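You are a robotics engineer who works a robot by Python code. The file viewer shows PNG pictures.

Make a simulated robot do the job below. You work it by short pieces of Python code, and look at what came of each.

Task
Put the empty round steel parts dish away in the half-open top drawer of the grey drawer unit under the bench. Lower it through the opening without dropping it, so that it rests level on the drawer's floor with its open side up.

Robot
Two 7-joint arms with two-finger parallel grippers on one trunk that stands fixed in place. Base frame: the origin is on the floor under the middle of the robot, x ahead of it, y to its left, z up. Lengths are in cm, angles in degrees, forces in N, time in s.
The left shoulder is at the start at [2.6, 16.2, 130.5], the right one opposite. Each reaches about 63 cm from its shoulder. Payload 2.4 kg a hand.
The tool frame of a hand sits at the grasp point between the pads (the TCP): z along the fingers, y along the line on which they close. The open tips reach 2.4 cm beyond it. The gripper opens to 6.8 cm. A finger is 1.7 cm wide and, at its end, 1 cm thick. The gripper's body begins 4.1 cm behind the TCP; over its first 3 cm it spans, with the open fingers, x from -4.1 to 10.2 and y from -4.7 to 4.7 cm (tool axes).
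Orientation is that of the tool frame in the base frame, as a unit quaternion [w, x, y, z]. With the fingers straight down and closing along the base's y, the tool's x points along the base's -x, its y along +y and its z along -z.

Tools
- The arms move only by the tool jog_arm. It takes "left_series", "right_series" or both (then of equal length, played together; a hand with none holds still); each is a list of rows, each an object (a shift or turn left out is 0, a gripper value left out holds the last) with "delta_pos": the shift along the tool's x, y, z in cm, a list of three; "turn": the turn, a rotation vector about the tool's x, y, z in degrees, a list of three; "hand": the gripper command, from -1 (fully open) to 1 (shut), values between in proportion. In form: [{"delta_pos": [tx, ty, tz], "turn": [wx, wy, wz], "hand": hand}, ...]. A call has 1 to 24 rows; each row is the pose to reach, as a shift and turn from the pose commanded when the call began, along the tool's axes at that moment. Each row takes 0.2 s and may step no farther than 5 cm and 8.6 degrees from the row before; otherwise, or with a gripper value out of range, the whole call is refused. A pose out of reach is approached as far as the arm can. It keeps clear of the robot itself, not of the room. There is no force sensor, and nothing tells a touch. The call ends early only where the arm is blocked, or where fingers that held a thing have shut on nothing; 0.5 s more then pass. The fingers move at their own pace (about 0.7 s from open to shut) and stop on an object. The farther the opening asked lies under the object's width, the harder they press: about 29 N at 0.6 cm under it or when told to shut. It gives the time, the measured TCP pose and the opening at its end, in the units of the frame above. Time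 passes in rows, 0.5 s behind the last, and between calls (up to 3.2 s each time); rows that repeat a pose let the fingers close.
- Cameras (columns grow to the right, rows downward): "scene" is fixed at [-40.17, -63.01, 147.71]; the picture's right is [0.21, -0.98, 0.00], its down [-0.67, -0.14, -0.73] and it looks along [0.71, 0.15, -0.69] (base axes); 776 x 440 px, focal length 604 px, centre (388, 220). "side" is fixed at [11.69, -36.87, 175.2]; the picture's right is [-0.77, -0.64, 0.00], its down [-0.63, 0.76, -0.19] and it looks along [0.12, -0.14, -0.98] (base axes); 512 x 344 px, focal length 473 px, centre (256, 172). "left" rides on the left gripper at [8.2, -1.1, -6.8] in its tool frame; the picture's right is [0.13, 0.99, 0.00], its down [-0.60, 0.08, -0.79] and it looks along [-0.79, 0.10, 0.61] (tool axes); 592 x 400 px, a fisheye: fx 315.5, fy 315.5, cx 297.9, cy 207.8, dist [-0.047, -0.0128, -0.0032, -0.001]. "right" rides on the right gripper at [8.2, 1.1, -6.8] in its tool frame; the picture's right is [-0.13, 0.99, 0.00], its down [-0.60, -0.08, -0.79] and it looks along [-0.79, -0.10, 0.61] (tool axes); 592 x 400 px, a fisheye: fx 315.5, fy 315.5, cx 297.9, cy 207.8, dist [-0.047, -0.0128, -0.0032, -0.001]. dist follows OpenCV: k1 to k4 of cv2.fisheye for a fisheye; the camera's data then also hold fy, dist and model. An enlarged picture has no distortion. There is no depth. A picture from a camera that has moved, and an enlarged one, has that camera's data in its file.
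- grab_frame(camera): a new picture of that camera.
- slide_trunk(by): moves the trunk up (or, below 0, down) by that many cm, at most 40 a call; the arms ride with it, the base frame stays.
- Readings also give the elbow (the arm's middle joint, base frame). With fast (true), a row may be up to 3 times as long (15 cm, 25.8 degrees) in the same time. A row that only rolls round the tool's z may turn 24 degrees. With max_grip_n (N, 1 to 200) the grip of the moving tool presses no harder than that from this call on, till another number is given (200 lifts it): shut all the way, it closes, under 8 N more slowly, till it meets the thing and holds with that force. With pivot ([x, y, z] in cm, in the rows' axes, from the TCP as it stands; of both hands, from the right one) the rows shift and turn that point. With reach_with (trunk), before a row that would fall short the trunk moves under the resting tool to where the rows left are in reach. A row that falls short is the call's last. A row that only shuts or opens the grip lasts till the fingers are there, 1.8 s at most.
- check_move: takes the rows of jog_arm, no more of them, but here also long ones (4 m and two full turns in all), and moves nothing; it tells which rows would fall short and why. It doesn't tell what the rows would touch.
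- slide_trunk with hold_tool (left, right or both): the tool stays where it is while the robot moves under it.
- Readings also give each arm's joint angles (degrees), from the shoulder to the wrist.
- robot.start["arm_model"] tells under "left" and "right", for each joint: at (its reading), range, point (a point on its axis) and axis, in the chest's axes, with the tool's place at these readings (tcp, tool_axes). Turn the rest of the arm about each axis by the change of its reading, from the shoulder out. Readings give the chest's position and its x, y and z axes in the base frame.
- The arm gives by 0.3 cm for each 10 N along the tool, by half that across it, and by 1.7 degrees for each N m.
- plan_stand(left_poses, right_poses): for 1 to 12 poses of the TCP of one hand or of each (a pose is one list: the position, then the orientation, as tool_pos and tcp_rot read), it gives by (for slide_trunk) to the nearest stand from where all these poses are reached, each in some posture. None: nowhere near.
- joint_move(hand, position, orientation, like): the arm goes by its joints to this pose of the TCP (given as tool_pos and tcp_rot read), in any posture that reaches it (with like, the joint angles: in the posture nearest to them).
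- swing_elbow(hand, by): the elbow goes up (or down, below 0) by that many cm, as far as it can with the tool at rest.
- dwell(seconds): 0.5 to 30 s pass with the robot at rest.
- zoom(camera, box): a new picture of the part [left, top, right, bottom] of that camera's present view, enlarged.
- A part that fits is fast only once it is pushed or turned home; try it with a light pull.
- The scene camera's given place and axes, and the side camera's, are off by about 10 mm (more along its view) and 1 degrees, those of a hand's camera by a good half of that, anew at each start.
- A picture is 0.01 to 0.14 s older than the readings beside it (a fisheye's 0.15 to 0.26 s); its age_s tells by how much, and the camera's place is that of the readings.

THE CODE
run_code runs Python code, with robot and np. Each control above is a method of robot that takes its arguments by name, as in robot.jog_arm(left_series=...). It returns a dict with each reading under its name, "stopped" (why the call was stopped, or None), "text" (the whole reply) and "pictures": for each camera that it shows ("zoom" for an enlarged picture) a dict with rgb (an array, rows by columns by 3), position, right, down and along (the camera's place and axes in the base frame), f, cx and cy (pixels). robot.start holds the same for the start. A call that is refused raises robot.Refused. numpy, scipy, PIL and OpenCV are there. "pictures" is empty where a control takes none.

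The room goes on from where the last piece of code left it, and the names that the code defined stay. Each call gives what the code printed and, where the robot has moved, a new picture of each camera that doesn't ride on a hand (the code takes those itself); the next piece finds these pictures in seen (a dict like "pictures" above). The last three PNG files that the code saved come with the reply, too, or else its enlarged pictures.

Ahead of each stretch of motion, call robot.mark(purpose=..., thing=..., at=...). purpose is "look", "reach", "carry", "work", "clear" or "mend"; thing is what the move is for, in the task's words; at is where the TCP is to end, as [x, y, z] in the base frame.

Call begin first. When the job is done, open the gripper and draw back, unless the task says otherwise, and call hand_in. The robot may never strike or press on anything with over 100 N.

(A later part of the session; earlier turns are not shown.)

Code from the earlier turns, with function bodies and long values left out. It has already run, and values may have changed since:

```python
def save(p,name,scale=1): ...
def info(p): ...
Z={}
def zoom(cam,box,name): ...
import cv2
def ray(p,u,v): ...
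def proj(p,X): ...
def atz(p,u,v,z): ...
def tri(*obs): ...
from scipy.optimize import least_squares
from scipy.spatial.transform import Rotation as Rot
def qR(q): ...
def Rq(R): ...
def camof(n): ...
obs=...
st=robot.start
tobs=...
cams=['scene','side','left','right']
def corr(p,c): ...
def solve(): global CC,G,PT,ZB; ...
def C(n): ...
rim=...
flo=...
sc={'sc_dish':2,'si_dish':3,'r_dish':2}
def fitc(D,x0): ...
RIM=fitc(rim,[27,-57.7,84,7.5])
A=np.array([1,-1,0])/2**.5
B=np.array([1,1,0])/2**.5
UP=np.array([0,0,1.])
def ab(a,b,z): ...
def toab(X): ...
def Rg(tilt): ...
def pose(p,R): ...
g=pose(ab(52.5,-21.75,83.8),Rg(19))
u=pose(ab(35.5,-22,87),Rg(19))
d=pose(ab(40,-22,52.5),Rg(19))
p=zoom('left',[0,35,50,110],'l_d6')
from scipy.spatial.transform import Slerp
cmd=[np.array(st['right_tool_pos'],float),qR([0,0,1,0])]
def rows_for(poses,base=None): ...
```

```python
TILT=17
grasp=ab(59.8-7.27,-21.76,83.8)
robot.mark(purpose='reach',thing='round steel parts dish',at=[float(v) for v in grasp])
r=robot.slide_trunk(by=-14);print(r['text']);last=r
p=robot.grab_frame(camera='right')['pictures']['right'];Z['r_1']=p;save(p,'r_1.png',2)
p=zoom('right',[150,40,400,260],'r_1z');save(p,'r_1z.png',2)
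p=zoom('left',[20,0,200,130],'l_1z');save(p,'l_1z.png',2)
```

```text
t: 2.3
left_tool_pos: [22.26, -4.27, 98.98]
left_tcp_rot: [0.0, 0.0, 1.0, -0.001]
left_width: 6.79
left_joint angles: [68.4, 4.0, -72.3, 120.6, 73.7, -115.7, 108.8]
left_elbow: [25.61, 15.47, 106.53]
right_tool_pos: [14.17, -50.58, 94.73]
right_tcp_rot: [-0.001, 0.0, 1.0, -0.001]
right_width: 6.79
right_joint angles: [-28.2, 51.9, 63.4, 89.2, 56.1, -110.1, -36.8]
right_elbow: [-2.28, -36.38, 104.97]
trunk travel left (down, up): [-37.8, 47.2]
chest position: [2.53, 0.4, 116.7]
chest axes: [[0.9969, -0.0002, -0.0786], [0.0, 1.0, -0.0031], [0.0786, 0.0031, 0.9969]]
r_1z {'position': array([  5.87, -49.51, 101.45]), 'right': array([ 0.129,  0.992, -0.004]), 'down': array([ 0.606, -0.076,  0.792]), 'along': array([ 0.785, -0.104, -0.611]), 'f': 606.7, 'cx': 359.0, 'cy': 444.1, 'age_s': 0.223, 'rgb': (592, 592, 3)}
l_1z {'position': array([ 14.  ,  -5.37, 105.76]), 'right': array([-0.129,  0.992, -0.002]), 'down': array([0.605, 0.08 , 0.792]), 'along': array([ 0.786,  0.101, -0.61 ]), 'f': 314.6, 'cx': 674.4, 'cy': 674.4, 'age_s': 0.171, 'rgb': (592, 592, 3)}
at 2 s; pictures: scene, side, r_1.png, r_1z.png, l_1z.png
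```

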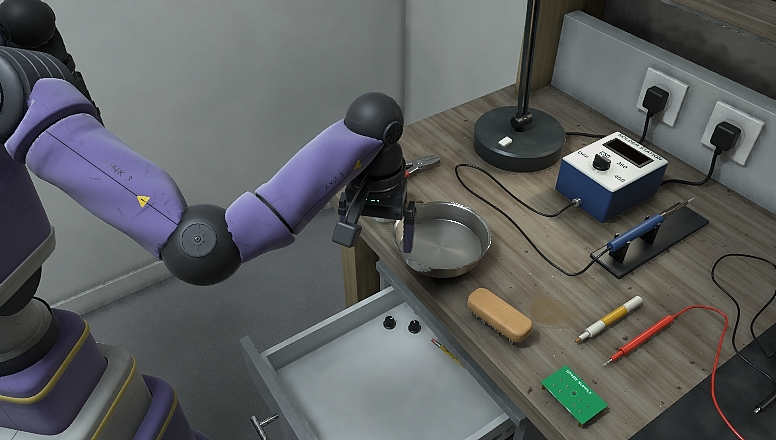

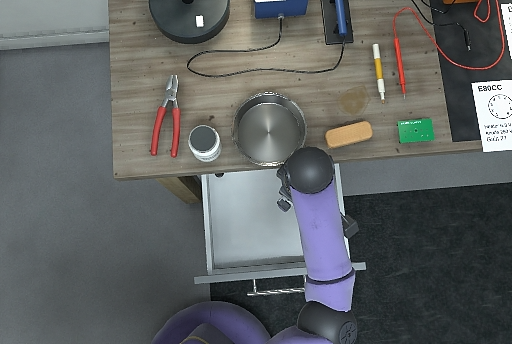

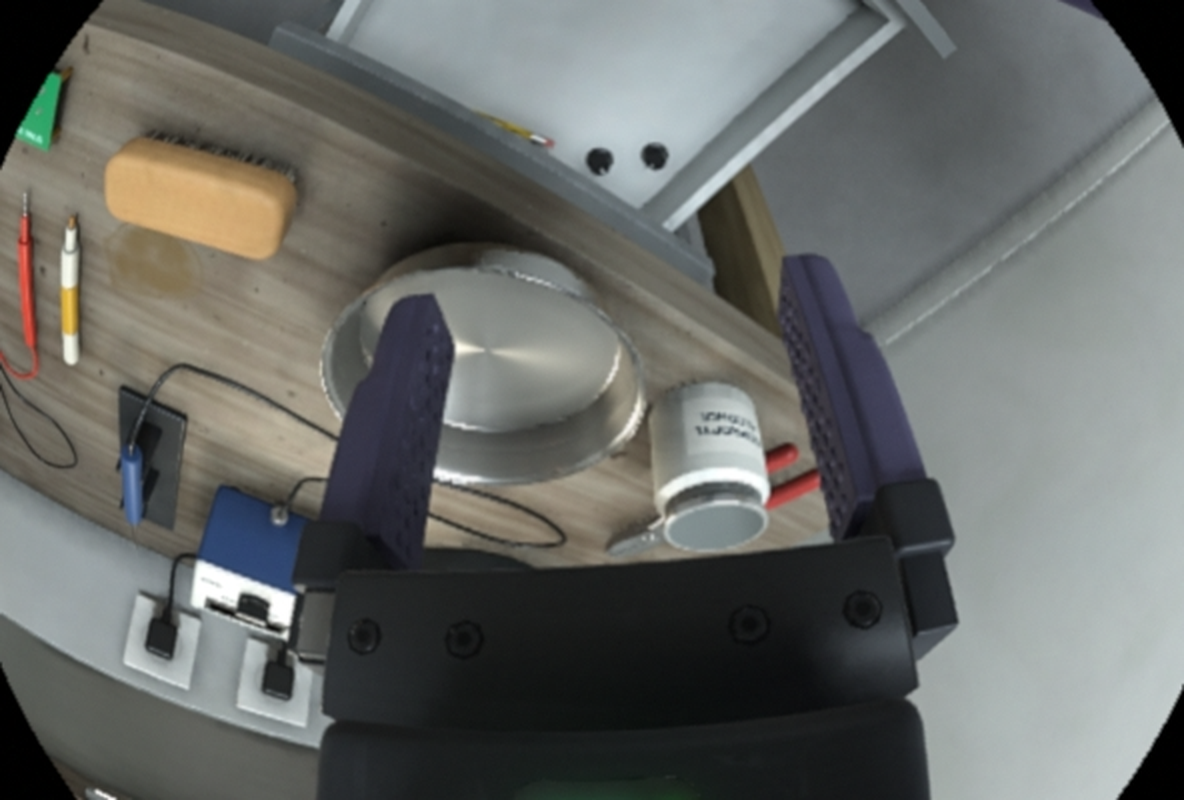

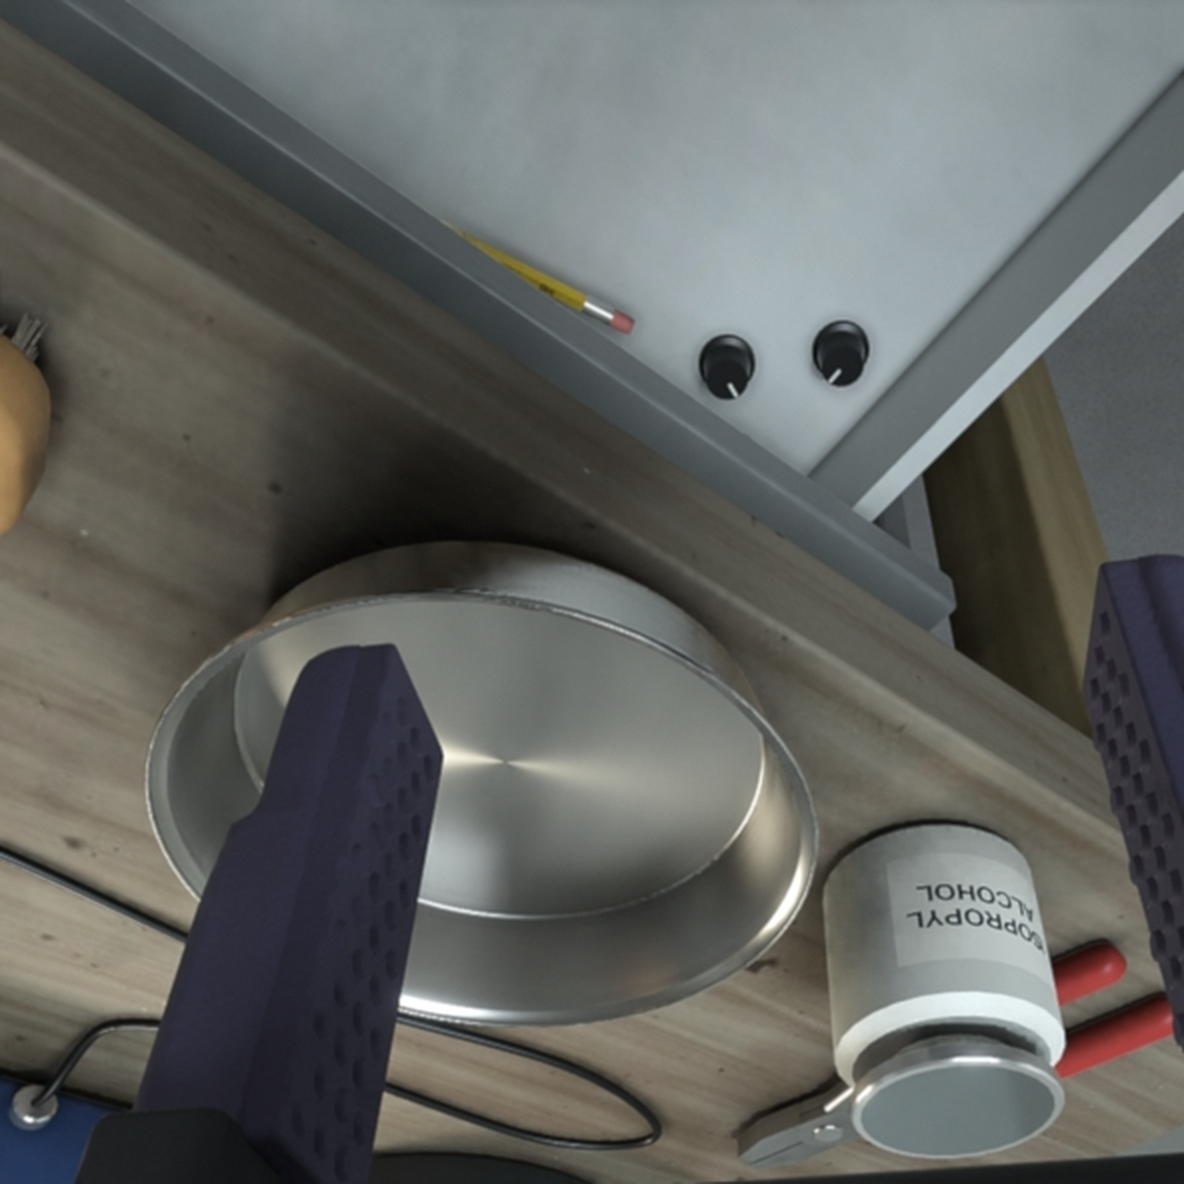

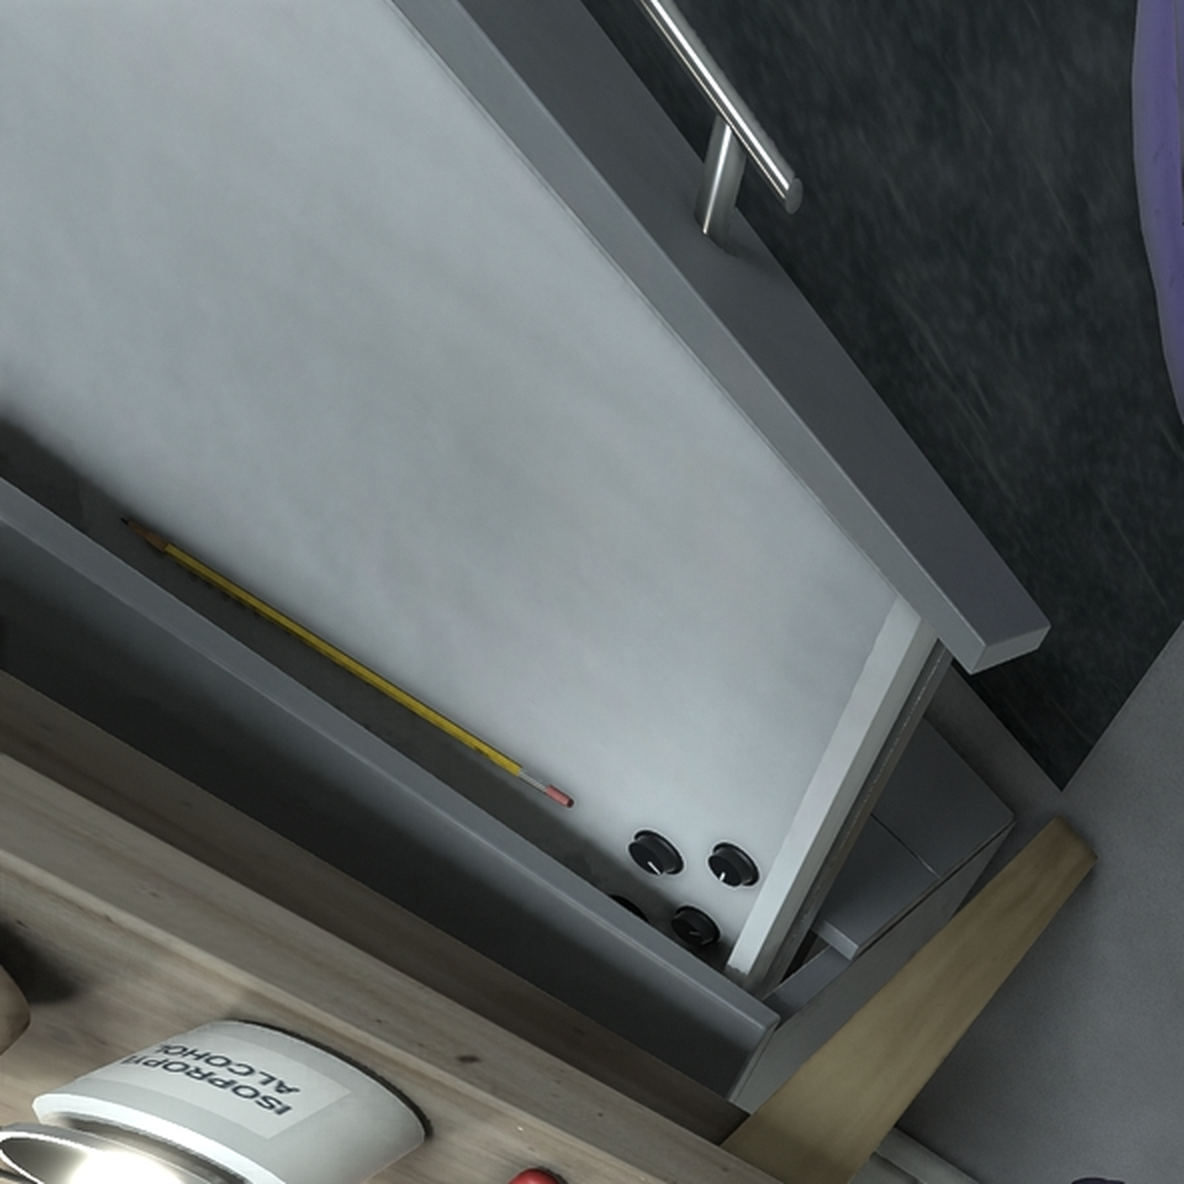

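```python
add={'dishc':[('r_1z',507,763)],'lid':[('r_1z',957,1106)],'knob1':[('r_1z',839,368),('l_1z',726,868)],'knob2':[('r_1z',726,381),('l_1z',650,858)],'eraser':[('r_1z',632,326),('l_1z',571,802)],
'f_out':[('l_1z',985,645)],'f_in':[('l_1z',973,673)],'handle':[('l_1z',794,196)],'edgespot':[('l_1z',467,1058),('r_1z',1066,780)],'pivot':[('r_1z',827,1135)],'b_4':[('r_1z',275,487)],'b_1':[('r_1z',72,844)],'b_5':[('l_1z',512,1124)]}
for k,L in add.items(): obs[k]+=[(n,u/2,v/2) for n,u,v in L]
import io,contextlib
with contextlib.redirect_stdout(io.StringIO()): solve()
print(CC,ZB,[ (k,toab(PT[k])) for k in ['dishc','f_in','d_in','eraser','knob1']])
RIM=fitc(rim,[27,-57.7,84,7.5]);print(toab(RIM[:3]))
def ease(n): 
    t=np.arange(1,n+1)/n; return 0.5*t+0.5*(3*t*t-2*t**3)
def bez(P,s):
    P=[np.array(p,float) for p in P]
    while len(P)>1: P=[(1-s)*a+s*b for a,b in zip(P,P[1:])]
    return P[0]
def hw(w): return 1-2*w/6.8
def go(poses,check=True,**kw):
    global last
    rows=rows_for(poses)
    if check:
        t=robot.check_move(right_series=rows)['text']
        if 'every row is in reach' not in t: print('NOT MOVED',t);return None
    last=robot.jog_arm(right_series=rows,**kw);print(last['text'],last['stopped'])
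    cmd[0],cmd[1]=poses[-1][0].copy(),poses[-1][1].copy()
    print('abz',toab(last['right_tool_pos']),'want',toab(cmd[0]),'rot err',np.degrees(Rot.from_matrix(cmd[1].T@qR(last['right_tcp_rot'])).as_rotvec()))
    return last
cmd=[np.array(last['right_tool_pos'],float),qR(last['right_tcp_rot'])]
dc=toab(RIM[:3]);grasp=ab(dc[0]-7.27,dc[1],dc[2]+0.05);RG=Rg(TILT)
assert np.linalg.norm(dc-[59.8,-21.75,83.77])<0.6
pre=grasp-RG[:,2]*4.2
sl=Slerp([0,1],Rot.from_matrix([cmd[1],RG]))
go([(bez([cmd[0],pre-RG[:,2]*3.5,pre],s),sl(s).as_matrix(),hw(6.8-3.8*s)) for s in ease(9)])
p=robot.grab_frame(camera='right')['pictures']['right'];Z['r_2']=p;save(p,'r_2.png',2)
p=zoom('scene',[350,160,550,310],'sc_2');save(p,'sc_2.png',2)
```

```text
{'scene': array([-0.13 , -0.435, -1.089,  0.338,  0.374,  0.951]), 'side': array([-0.567,  0.149,  0.902, -0.227,  0.052, -0.631]), 'left': array([ 0.76 ,  0.058, -0.183,  0.281,  0.217,  0.2  ]), 'right': array([-0.249,  0.065, -0.297,  0.797, -0.06 ,  0.545])} 79.28027318581466 [('dishc', array([ 59.648, -22.176,  80.408])), ('f_in', array([31.394, -2.241, 56.444])), ('d_in', array([32.734, -6.482, 53.753])), ('eraser', array([ 62.973, -17.8  ,  48.131])), ('knob1', array([58.306, -9.554, 49.419]))]
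[ 26.526 -57.858  83.407   7.567] [-0.02  0.06 -0.03  0.02 -0.03  0.    0.02  0.07 -0.11 -0.08 -0.08  0.03
  0.1  -0.04 -0.03  0.11 -0.03 -0.01  0.01 -0.02  0.01  0.18  0.03 -0.14
 -0.03]
[ 59.669 -22.155  83.407]
t: 5.2
left_tool_pos: [22.16, -4.38, 98.84]
left_tcp_rot: [0.0, 0.0, 1.0, -0.001]
left_width: 6.79
left_joint angles: [68.4, 3.9, -72.3, 120.6, 73.8, -115.7, 108.9]
left_elbow: [25.61, 15.47, 106.53]
right_tool_pos: [20.53, -51.94, 87.35]
right_tcp_rot: [0.055, -0.377, 0.914, -0.137]
right_width: 3.0
right_joint angles: [-31.4, 53.7, 42.5, 85.4, 56.0, -72.2, -71.6]
right_elbow: [-1.96, -36.32, 104.93]
right joints allow a turn about the tool's z of: [340.0, -110.0]
trunk travel left (down, up): [-37.8, 47.2]
chest position: [2.55, 0.39, 116.56]
chest axes: [[0.9969, -0.0003, -0.0791], [0.0, 1.0, -0.0031], [0.0791, 0.0031, 0.9969]] None
abz [ 51.244 -22.21   87.35 ] want [ 51.171 -22.155  87.474] rot err [-0.016  0.208  0.139]
sc_2 {'position': array([-40.17, -63.01, 147.71]), 'right': array([ 0.206, -0.979,  0.   ]), 'down': array([-0.672, -0.142, -0.727]), 'along': array([ 0.711,  0.15 , -0.687]), 'f': 1773.0, 'cx': 206.1, 'cy': 176.0, 'age_s': 0.069, 'rgb': (440, 776, 3)}
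at 5 s; pictures: scene, side, r_2.png, sc_2.png
```

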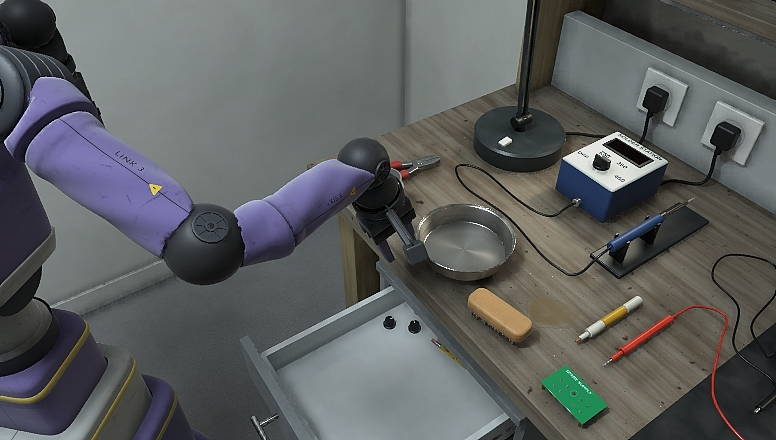

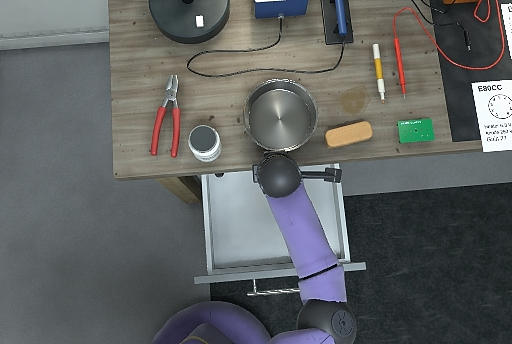

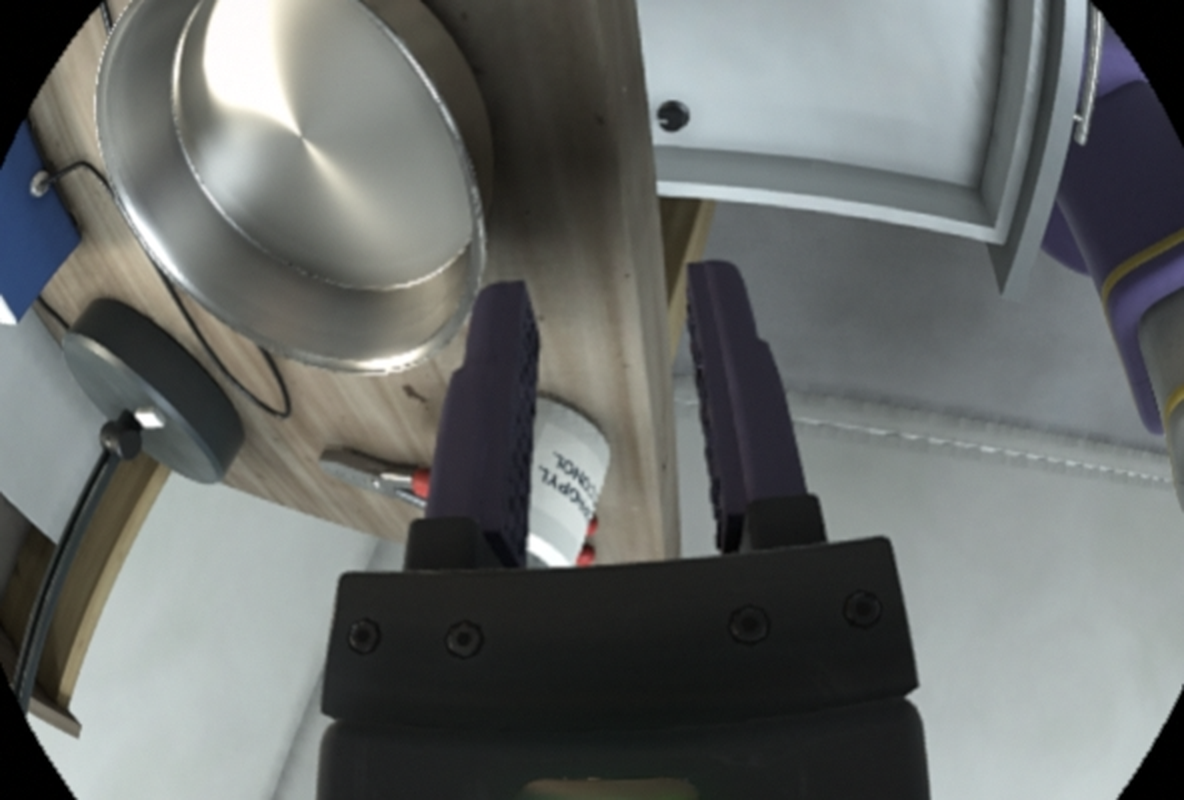

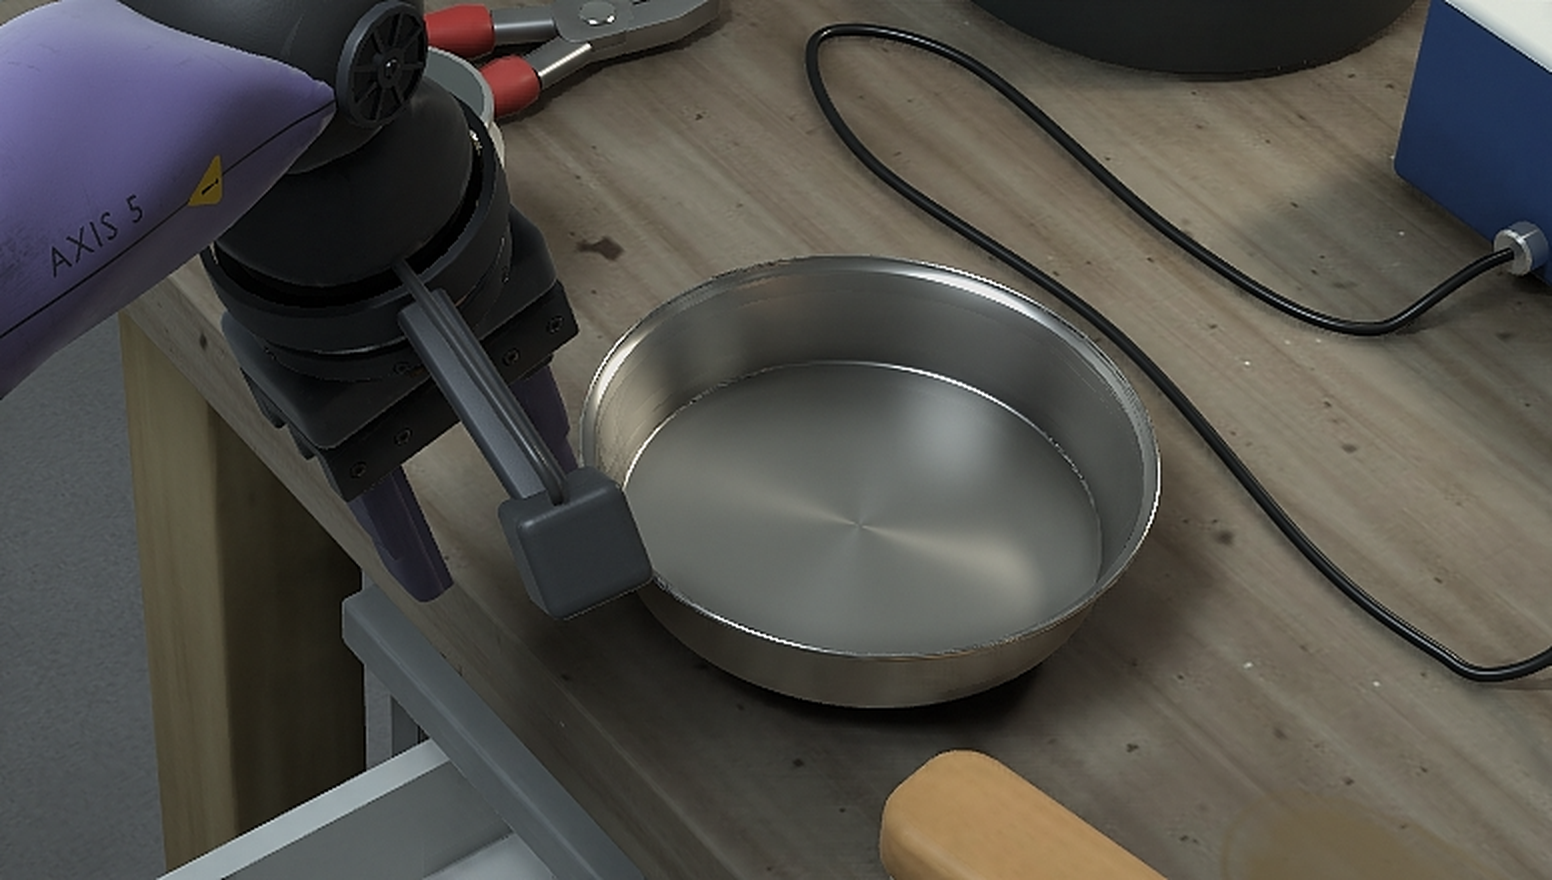

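```python
p=zoom('right',[40,0,350,230],'r_2z');save(p,'r_2z.png',2)
p=zoom('side',[170,70,350,205],'si_2');save(p,'si_2.png',3)
p=zoom('right',[270,0,560,200],'r_2d');save(p,'r_2d.png',2)
print(toab(tri((C('sc_2'),861/2,526/2),(C('r_2'),302/2,137/2),(C('side'),281,118))[0]),tri((C('sc_2'),861/2,526/2),(C('r_2'),302/2,137/2),(C('side'),281,118)))
for k in ['b_stain','b_4','knob1','pivot','f_in','d_in','handle','edgespot']: print(k,proj(C('r_2z'),PT[k])*2,proj(C('r_2d'),PT[k])*2)
```

```text
r_2z {'position': array([ 12.57, -55.53,  93.47]), 'right': array([-0.579,  0.762, -0.29 ]), 'down': array([0.32 , 0.539, 0.779]), 'along': array([ 0.75 ,  0.358, -0.556]), 'f': 252.1, 'cx': 540.4, 'cy': 540.4, 'age_s': 0.224, 'rgb': (592, 592, 3)}
si_2 {'position': array([ 11.69, -36.87, 175.2 ]), 'right': array([-0.77 , -0.638,  0.   ]), 'down': array([-0.627,  0.756, -0.186]), 'along': array([ 0.118, -0.143, -0.983]), 'f': 1204.2, 'cx': 245.8, 'cy': 259.9, 'age_s': 0.077, 'rgb': (344, 512, 3)}
r_2d {'position': array([ 12.57, -55.53,  93.47]), 'right': array([-0.579,  0.762, -0.29 ]), 'down': array([0.32 , 0.539, 0.779]), 'along': array([ 0.75 ,  0.358, -0.556]), 'f': 262.8, 'cx': 28.2, 'cy': 563.4, 'age_s': 0.224, 'rgb': (592, 592, 3)}
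[ 62.346 -24.883  80.74 ] (array([ 26.49, -61.68,  80.74]), [0.15, 0.16, 0.15])
b_stain [[ 932.64  1060.527]] [[ -98.049 1105.667]]
b_4 [[922.358 556.456]] [[-108.766  580.201]]
knob1 [[1148.357  821.674]] [[126.824 856.675]]
pivot [[ 896.692 1137.024]] [[-135.522 1185.41 ]]
f_in [[1481.275  963.068]] [[ 473.873 1004.071]]
d_in [[1481.436  892.011]] [[474.041 929.998]]
handle [[1672.621  743.049]] [[673.34  774.714]]
edgespot [[1138.666 1118.097]] [[ 116.722 1165.68 ]]
at 5 s; pictures: r_2z.png, si_2.png, r_2d.png
```

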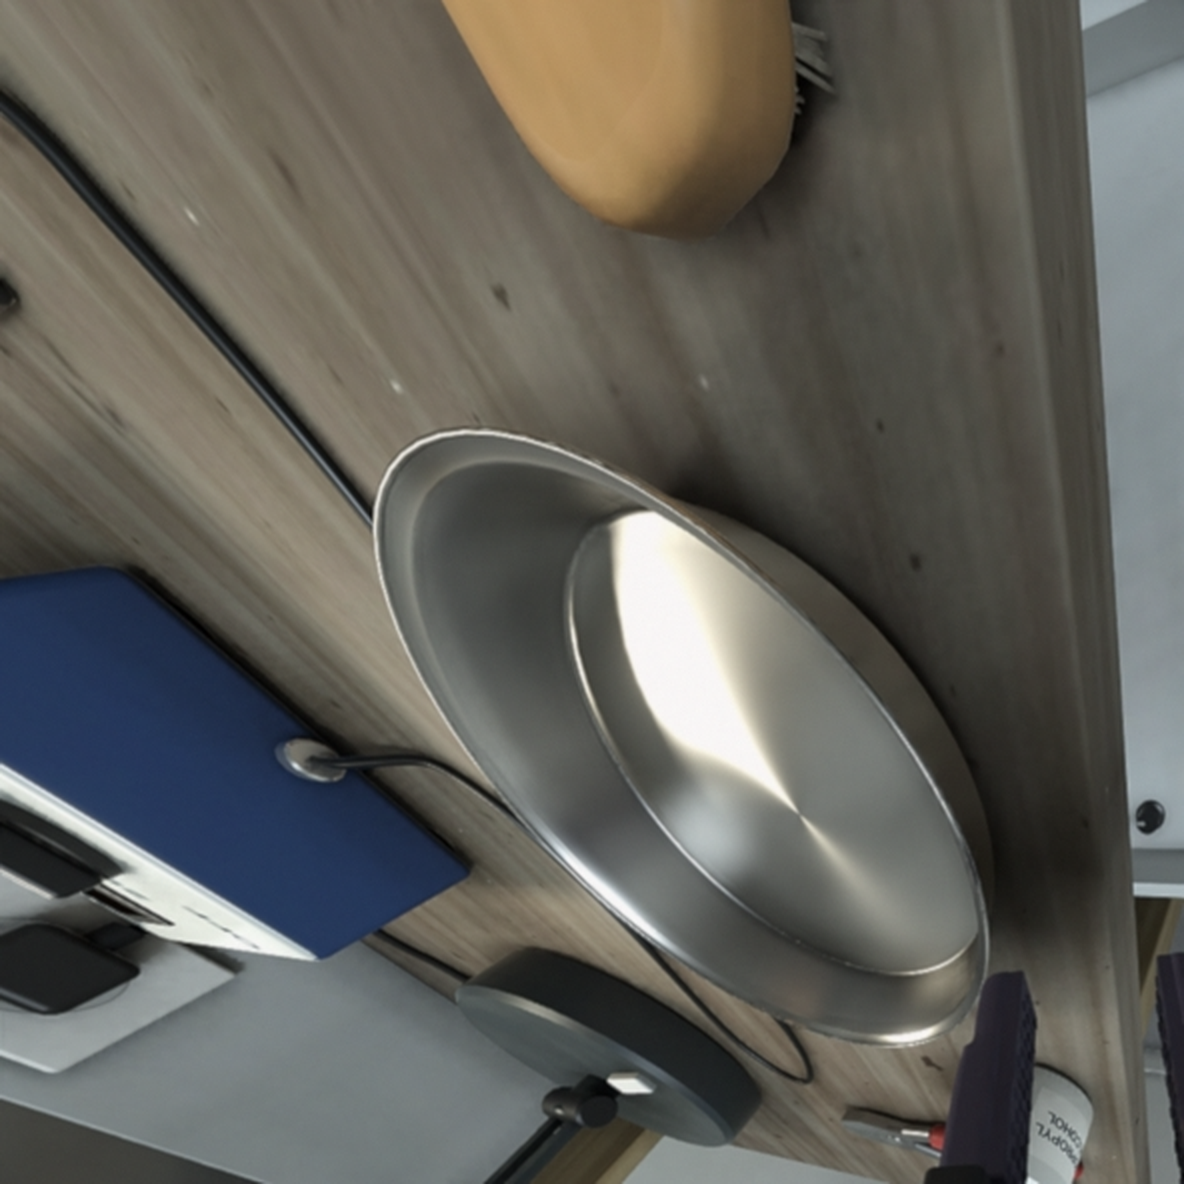

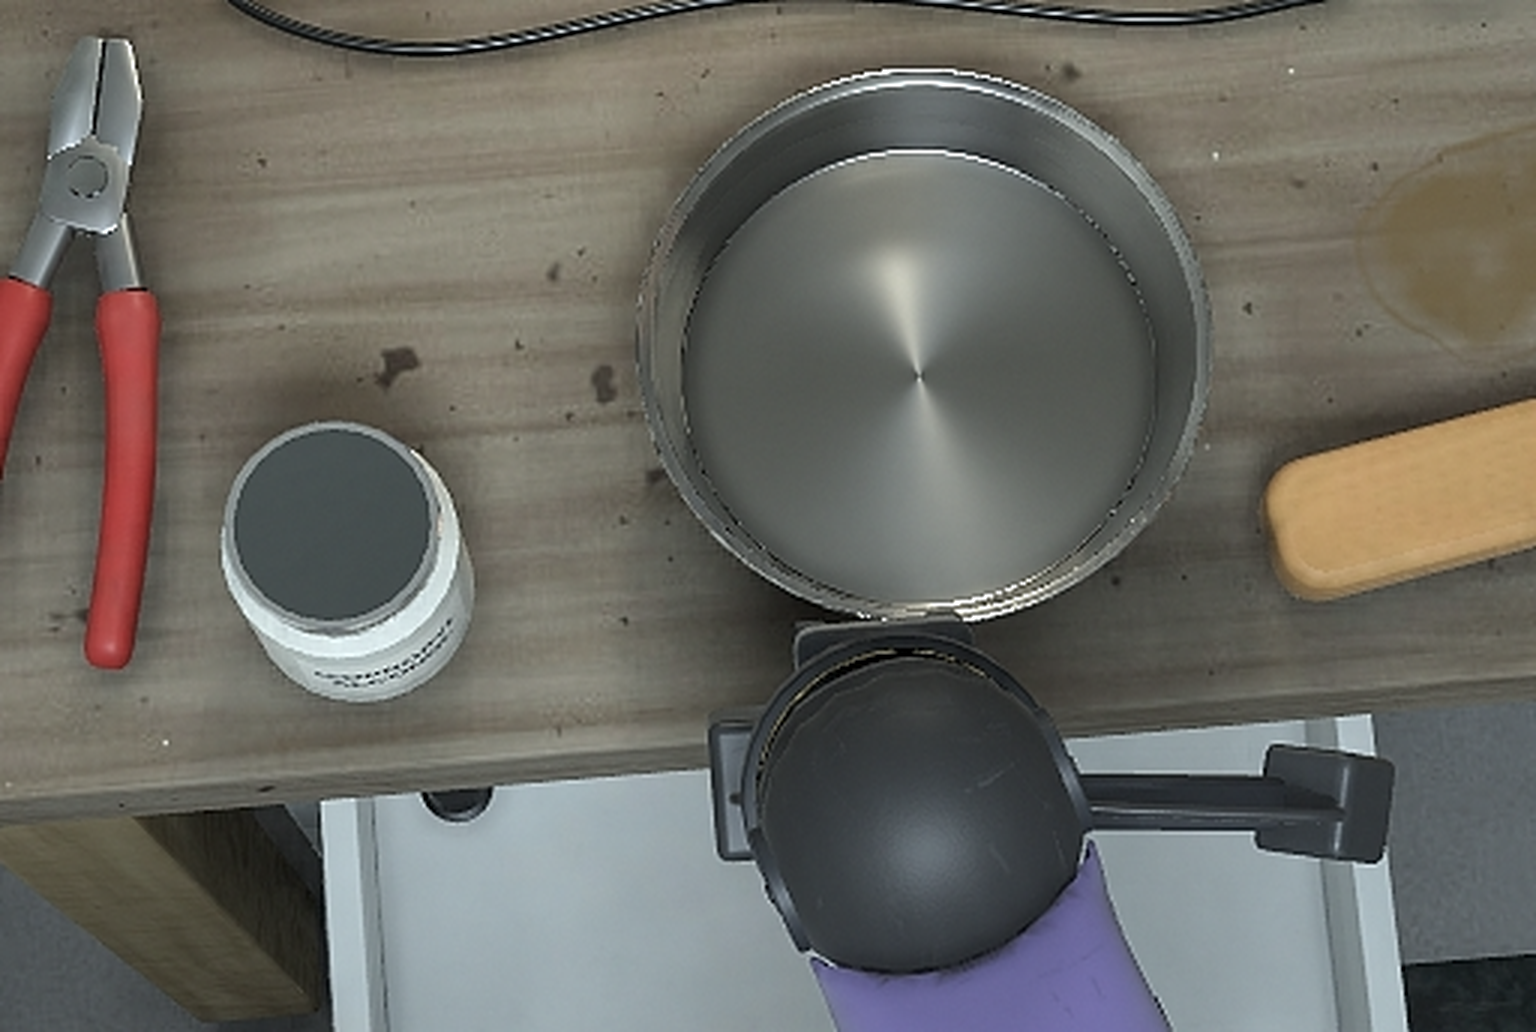

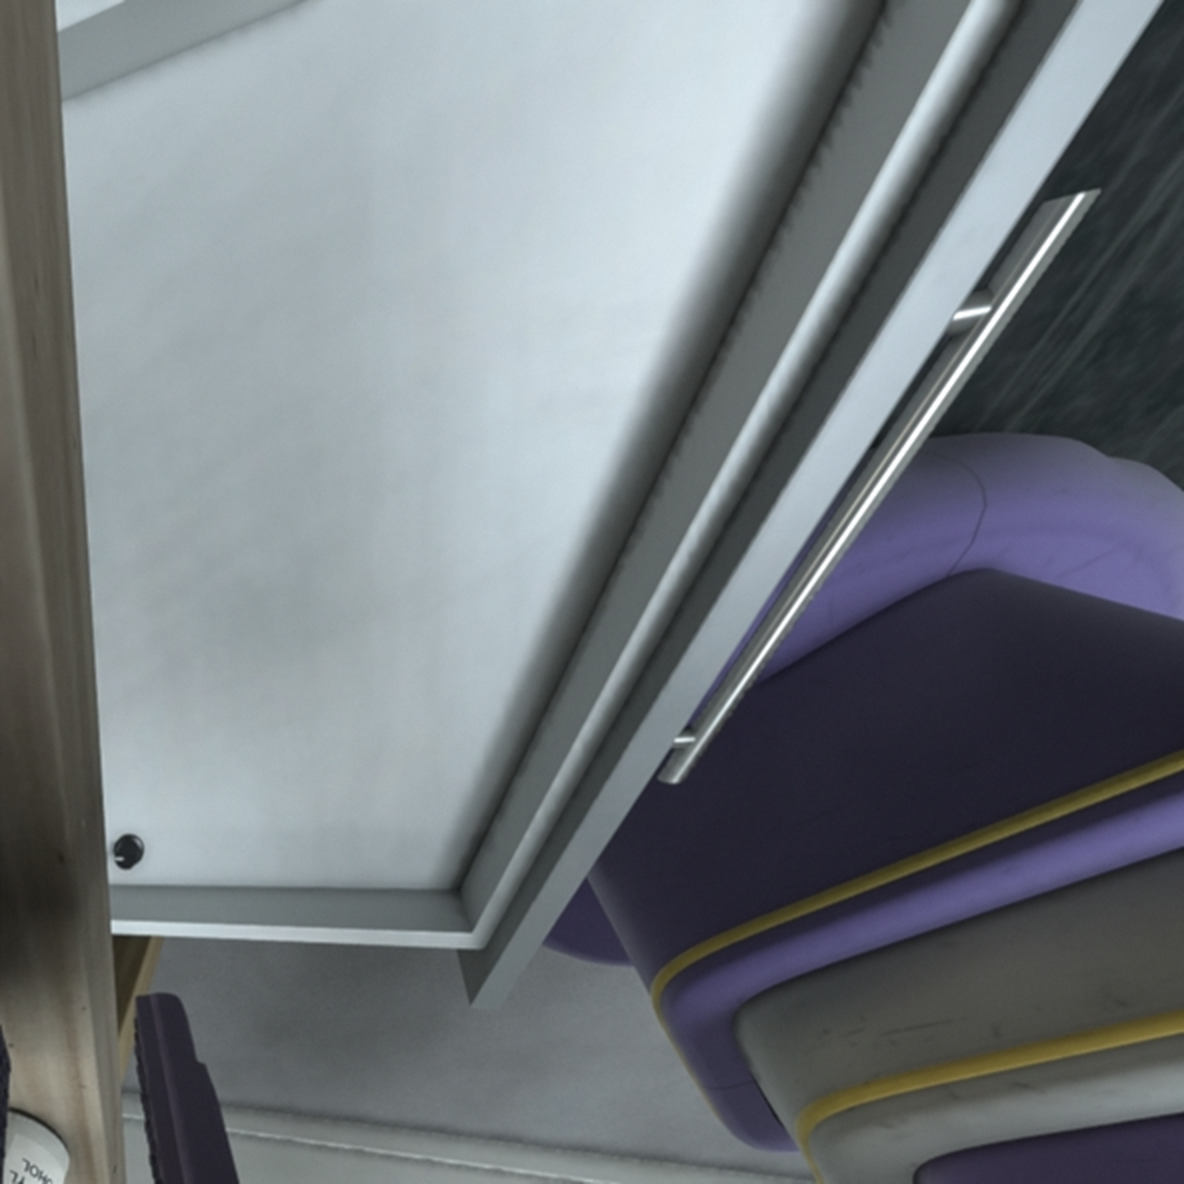

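```python
add={'b_stain':[('r_2z',931,1063)],'b_4':[('r_2z',914,563)],'b_3':[('r_2z',501,295)],'b_2':[('r_2z',397,388)],'knob1':[('r_2d',126,856)],'f_in':[('r_2d',473,1004)],'d_in':[('r_2d',472,931)],'handle':[('r_2d',668,779)]}
for k,L in add.items(): obs[k]+=[(n,u/2,v/2) for n,u,v in L]
obs['dish2']=[('sc_2',861/2,526/2),('si_2',920/3,377/3),('r_2z',801/2,817/2)]
obs['b_4'].append(('si_2',1116/3,581/3))
obs['d_fl']=[('r_2d',458/2,890/2),('sc_dr',146,280)][:1]+[('r_1',863/2,5/2)]
del obs['d_fl']
T2=(np.array(last['right_tool_pos']),qR(last['right_tcp_rot']))
tobs+=[('sc_2',T2,'so',-1,555/2,325/2),('sc_2',T2,'si',-1,511/2,357/2),('sc_2',T2,'si',1,403/2,436/2),('sc_2',T2,'so',1,358/2,470/2)]
def grp(n):
    c=camof(n)
    if c in('scene','side'): return None
    s=n.split('_')
    return c+(s[1][0] if len(s)>1 and s[1][0].isdigit() else '0')
def solve(verbose=True):
    global CC,PT,ZB,G,NN
    names=list(obs);used=sorted({n for k in obs for n,_,_ in obs[k]}|{t[0] for t in tobs})
    gs=sorted({grp(n) for n in used}-{None});ng=6*len(gs)
    X0=np.concatenate([tri(*[(C(n),u,v) for n,u,v in obs[k]])[0] for k in names])
    x0=np.concatenate([np.concatenate([CC[c] for c in cams]),G,[ZB],np.zeros(ng),X0])
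    def res(x,verbose=False):
        Cc={c:x[6*i:6*i+6] for i,c in enumerate(cams)};g=x[24:29];zb=x[29];N={k:x[30+6*i:36+6*i] for i,k in enumerate(gs)};X=x[30+ng:].reshape(-1,3)
        Q={n:corr(Z[n],Cc[camof(n)]+N.get(grp(n),0)) for n in used}
        Q0={n:corr(Z[n],Cc[camof(n)]) for n in {t[0] for t in tobs}}
        r=[]
        for c in cams:
            s=1 if c in('scene','side') else .55
            r+=list(Cc[c]/(s*np.array([.7,.7,1.2,.7,.7,.7])))
        for k in gs: r+=list(N[k]/np.array([.08,.08,.08,.15,.15,.15]))
        for k,Xk in zip(names,X):
            for n,u,v in obs[k]:
                e=(proj(Q[n],Xk)[0]-[u,v]);r+=list(e/0.8)
                if verbose and np.abs(e).max()>1.5: print(k,n,e)
            if k.startswith('b_'): r.append((Xk[2]-zb)/0.03)
        for n,(t,R),kind,s,u,v in tobs:
            L={'so':[g[0],s*g[2],g[3]],'si':[g[0],s*g[1],g[3]],'tip':[g[4],s*3.4,2.4]}[kind]
            e=proj(Q0[n],t+R@np.array(L))[0]-[u,v]; r+=list(e/(3 if kind=='tip' else 2.5))
            if verbose and np.abs(e).max()>2: print(n,kind,s,e)
        return np.array(r)
    s=least_squares(res,x0,loss='soft_l1',max_nfev=40);x=s.x;res(x,verbose)
    CC={c:x[6*i:6*i+6] for i,c in enumerate(cams)};ZB=x[29];G=x[24:29];PT=dict(zip(names,x[30+ng:].reshape(-1,3)));NN={k:x[30+6*i:36+6*i] for i,k in enumerate(gs)}
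    print(CC,NN,'ZB',ZB,np.sqrt(np.linalg.inv(s.jac.T@s.jac)[29,29]))
NN={}
def C(n): return corr(Z[n],CC[camof(n)]+NN.get(grp(n),0))
solve()
for k in ['dishc','dish2','f_in','d_in','eraser','knob1','edgespot']: print(k,toab(PT[k]))
sc.update({'sc_2':2,'si_2':3,'r_2z':2})
rim2={'sc_2':[(581,435),(1161,475),(860,255),(880,659),(1050,307),(1100,597),(730,627),(660,305)],'si_2':[(637,345),(1213,340),(925,67),(720,150),(1130,150),(1130,545),(720,545)],'r_2z':[(373,530),(470,428),(990,940),(900,1047),(700,517),(860,672),(450,735),(650,945)]}
RIM=fitc(rim2,[26.5,-61.7,84,7.5]);print(toab(RIM[:3]))
flo2={'sc_2':[(850,362),(1101,545),(700,397),(1020,413)],'si_2':[(683,370),(1157,370),(920,150),(750,215),(1090,215)],'r_2z':[(569,610),(900,974),(700,867),(620,765)]}
FLO=fitc(flo2,[26.5,-61.7,81,6.5]);print(toab(FLO[:3]))
lip={'r_2z':[(412,550),(490,462),(440,680)],'sc_2':[(598,440),(1144,475),(860,275)]}
fitc(lip,[26.5,-61.7,83.5,7.1])
```

```text
dishc sc_dish [-0.221 -1.526]
edgespot r_1z [22.705 10.565]
pivot r_1z [ 0.026 -1.774]
b_5 l_dr [-1.709 -0.792]
b_5 l_1z [1.757 0.699]
b_7 r_r [0.641 2.163]
b_corner l_dr [-2.709 -0.082]
sc_lh tip 1 [ 2.063 -0.908]
sc_lh tip -1 [-2.524 -2.139]
{'scene': array([ 0.064, -0.276,  0.074,  0.74 ,  0.22 ,  0.925]), 'side': array([-0.187,  0.247,  1.518, -0.066, -0.366, -0.539]), 'left': array([ 0.755,  0.111, -0.02 , -0.173, -0.041,  0.021]), 'right': array([-0.249,  0.116, -0.103,  0.269,  0.152,  0.594])} {'left0': array([-0.058, -0.036, -0.016, -0.048, -0.055,  0.049]), 'left1': array([ 0.045, -0.006,  0.042,  0.043,  0.033, -0.041]), 'right0': array([-0.018, -0.017, -0.027,  0.113,  0.029,  0.022]), 'right1': array([-0.01 ,  0.226,  0.022, -0.021,  0.107,  0.099]), 'right2': array([-0.078,  0.026,  0.007, -0.1  , -0.22 , -0.045])} ZB 79.7838635480958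 0.1630541623894592
dishc [ 59.648 -21.863  80.995]
dish2 [ 62.308 -24.372  80.944]
f_in [31.822 -1.902 57.065]
d_in [33.163 -6.15  54.524]
eraser [ 63.064 -17.262  49.108]
knob1 [58.447 -9.11  50.338]
edgespot [53.119 -6.025 78.436]
[ 26.75  -61.298  84.035   7.491] [-0.1  -0.02 -0.07  0.03  0.02  0.08  0.06 -0.07 -0.   -0.1   0.01 -0.02
 -0.03 -0.03  0.1  -0.11 -0.07  0.03 -0.06  0.08  0.06  0.05  0.19]
[ 62.26  -24.429  84.035]
[ 26.832 -61.311  80.985   6.329] [-0.01 -0.02 -0.03  0.04 -0.03  0.01 -0.04  0.02  0.09 -0.06  0.04  0.02
 -0.02]
[ 62.327 -24.38   80.985]
[ 26.659 -61.367  83.832   6.969] [-0.09 -0.02  0.08  0.03  0.04 -0.05]
at 5 s; pictures: none, as the robot has not moved
```

```python
obs['edgespot']=[o for o in obs['edgespot'] if o[0]!='r_1z'];solve(False)
RIM=fitc(rim2,[26.5,-61.7,84,7.5]);dc=toab(PT['dish2']);print(dc,toab(RIM[:3]))
p=robot.grab_frame(camera='right')['pictures']['right']
print('change',np.abs(cv2.blur(p['rgb'].astype(float),(5,5))-cv2.blur(Z['r_2']['rgb'].astype(float),(5,5)))[:190,50:260].mean())
grasp=ab(dc[0]-7.27,dc[1],dc[2]+3.0);pre=grasp-RG[:,2]*3.3
assert np.linalg.norm(dc-[62.3,-24.4,80.95])<0.3
robot.mark(purpose='reach',thing='round steel parts dish',at=[float(v) for v in grasp])
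P=[cmd[0],pre-RG[:,2]*1.0,pre,grasp]
ps=[(bez(P,s),RG,hw(3.0)) for s in ease(8)]
for q in ps: print(toab(q[0]+RG@[0,-1.5,2.4]),toab(q[0]+RG@[0,1.5,2.4]))
go(ps)
p=robot.grab_frame(camera='right')['pictures']['right'];Z['r_3']=p;save(p,'r_3.png',2)
p=zoom('scene',[350,160,550,310],'sc_3');save(p,'sc_3.png',2)
```

```text
{'scene': array([ 0.073, -0.271,  0.063,  0.747,  0.21 ,  0.91 ]), 'side': array([-0.194,  0.265,  1.513, -0.057, -0.363, -0.561]), 'left': array([ 0.755,  0.121, -0.011, -0.15 , -0.052,  0.015]), 'right': array([-0.253,  0.124, -0.092,  0.269,  0.172,  0.559])} {'left0': array([-0.059, -0.038, -0.008, -0.041, -0.047,  0.044]), 'left1': array([ 0.047, -0.002,  0.033,  0.038,  0.024, -0.039]), 'right0': array([-0.016, -0.016, -0.042,  0.118,  0.026,  0.046]), 'right1': array([-0.025,  0.188,  0.06 , -0.023,  0.106,  0.045]), 'right2': array([-0.076,  0.024, -0.005, -0.099, -0.224, -0.027])} ZB 79.79288819087868 0.16363595860157254
[ 26.753 -61.293  84.043   7.491] [-0.1  -0.01 -0.07  0.02  0.02  0.08  0.06 -0.07 -0.01 -0.1   0.01 -0.02
 -0.03 -0.03  0.1  -0.11 -0.07  0.03 -0.06  0.08  0.06  0.05  0.18]
[ 62.304 -24.366  80.955] [ 62.258 -24.423  84.043]
change 4.028655639097744
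[ 53.917 -22.667  85.733] [ 51.048 -22.667  84.856]
[ 54.634 -23.247  85.781] [ 51.765 -23.247  84.904]
[ 55.304 -23.747  85.65 ] [ 52.435 -23.747  84.773]
[ 55.854 -24.09   85.263] [ 52.985 -24.09   84.386]
[ 56.287 -24.275  84.609] [ 53.419 -24.275  83.732]
[ 56.641 -24.348  83.754] [ 53.772 -24.348  82.877]
[ 56.94  -24.365  82.847] [ 54.071 -24.365  81.97 ]
[ 57.17  -24.366  82.098] [ 54.301 -24.366  81.221]
t: 7.1
left_tool_pos: [22.17, -4.38, 98.84]
left_tcp_rot: [0.0, 0.0, 1.0, -0.001]
left_width: 6.79
left_joint angles: [68.4, 3.9, -72.3, 120.7, 73.8, -115.7, 108.9]
left_elbow: [25.61, 15.47, 106.53]
right_tool_pos: [21.65, -56.24, 83.81]
right_tcp_rot: [0.055, -0.378, 0.914, -0.137]
right_width: 3.0
right_joint angles: [-12.3, 59.2, 25.1, 57.8, 60.5, -62.3, -85.1]
right_elbow: [2.93, -37.35, 104.68]
right joints allow a turn about the tool's z of: [320.0, -90.0]
trunk travel left (down, up): [-37.8, 47.2]
chest position: [2.57, 0.38, 116.56]
chest axes: [[0.9968, -0.0002, -0.0793], [0.0, 1.0, -0.003], [0.0793, 0.003, 0.9968]] None
abz [ 55.077 -24.459  83.81 ] want [ 55.034 -24.366  83.955] rot err [-0.023  0.192  0.035]
sc_3 {'position': array([-40.17, -63.01, 147.71]), 'right': array([ 0.206, -0.979,  0.   ]), 'down': array([-0.672, -0.142, -0.727]), 'along': array([ 0.711,  0.15 , -0.687]), 'f': 1773.0, 'cx': 206.1, 'cy': 176.0, 'age_s': 0.085, 'rgb': (440, 776, 3)}
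at 7 s; pictures: scene, side, r_3.png, sc_3.png
```

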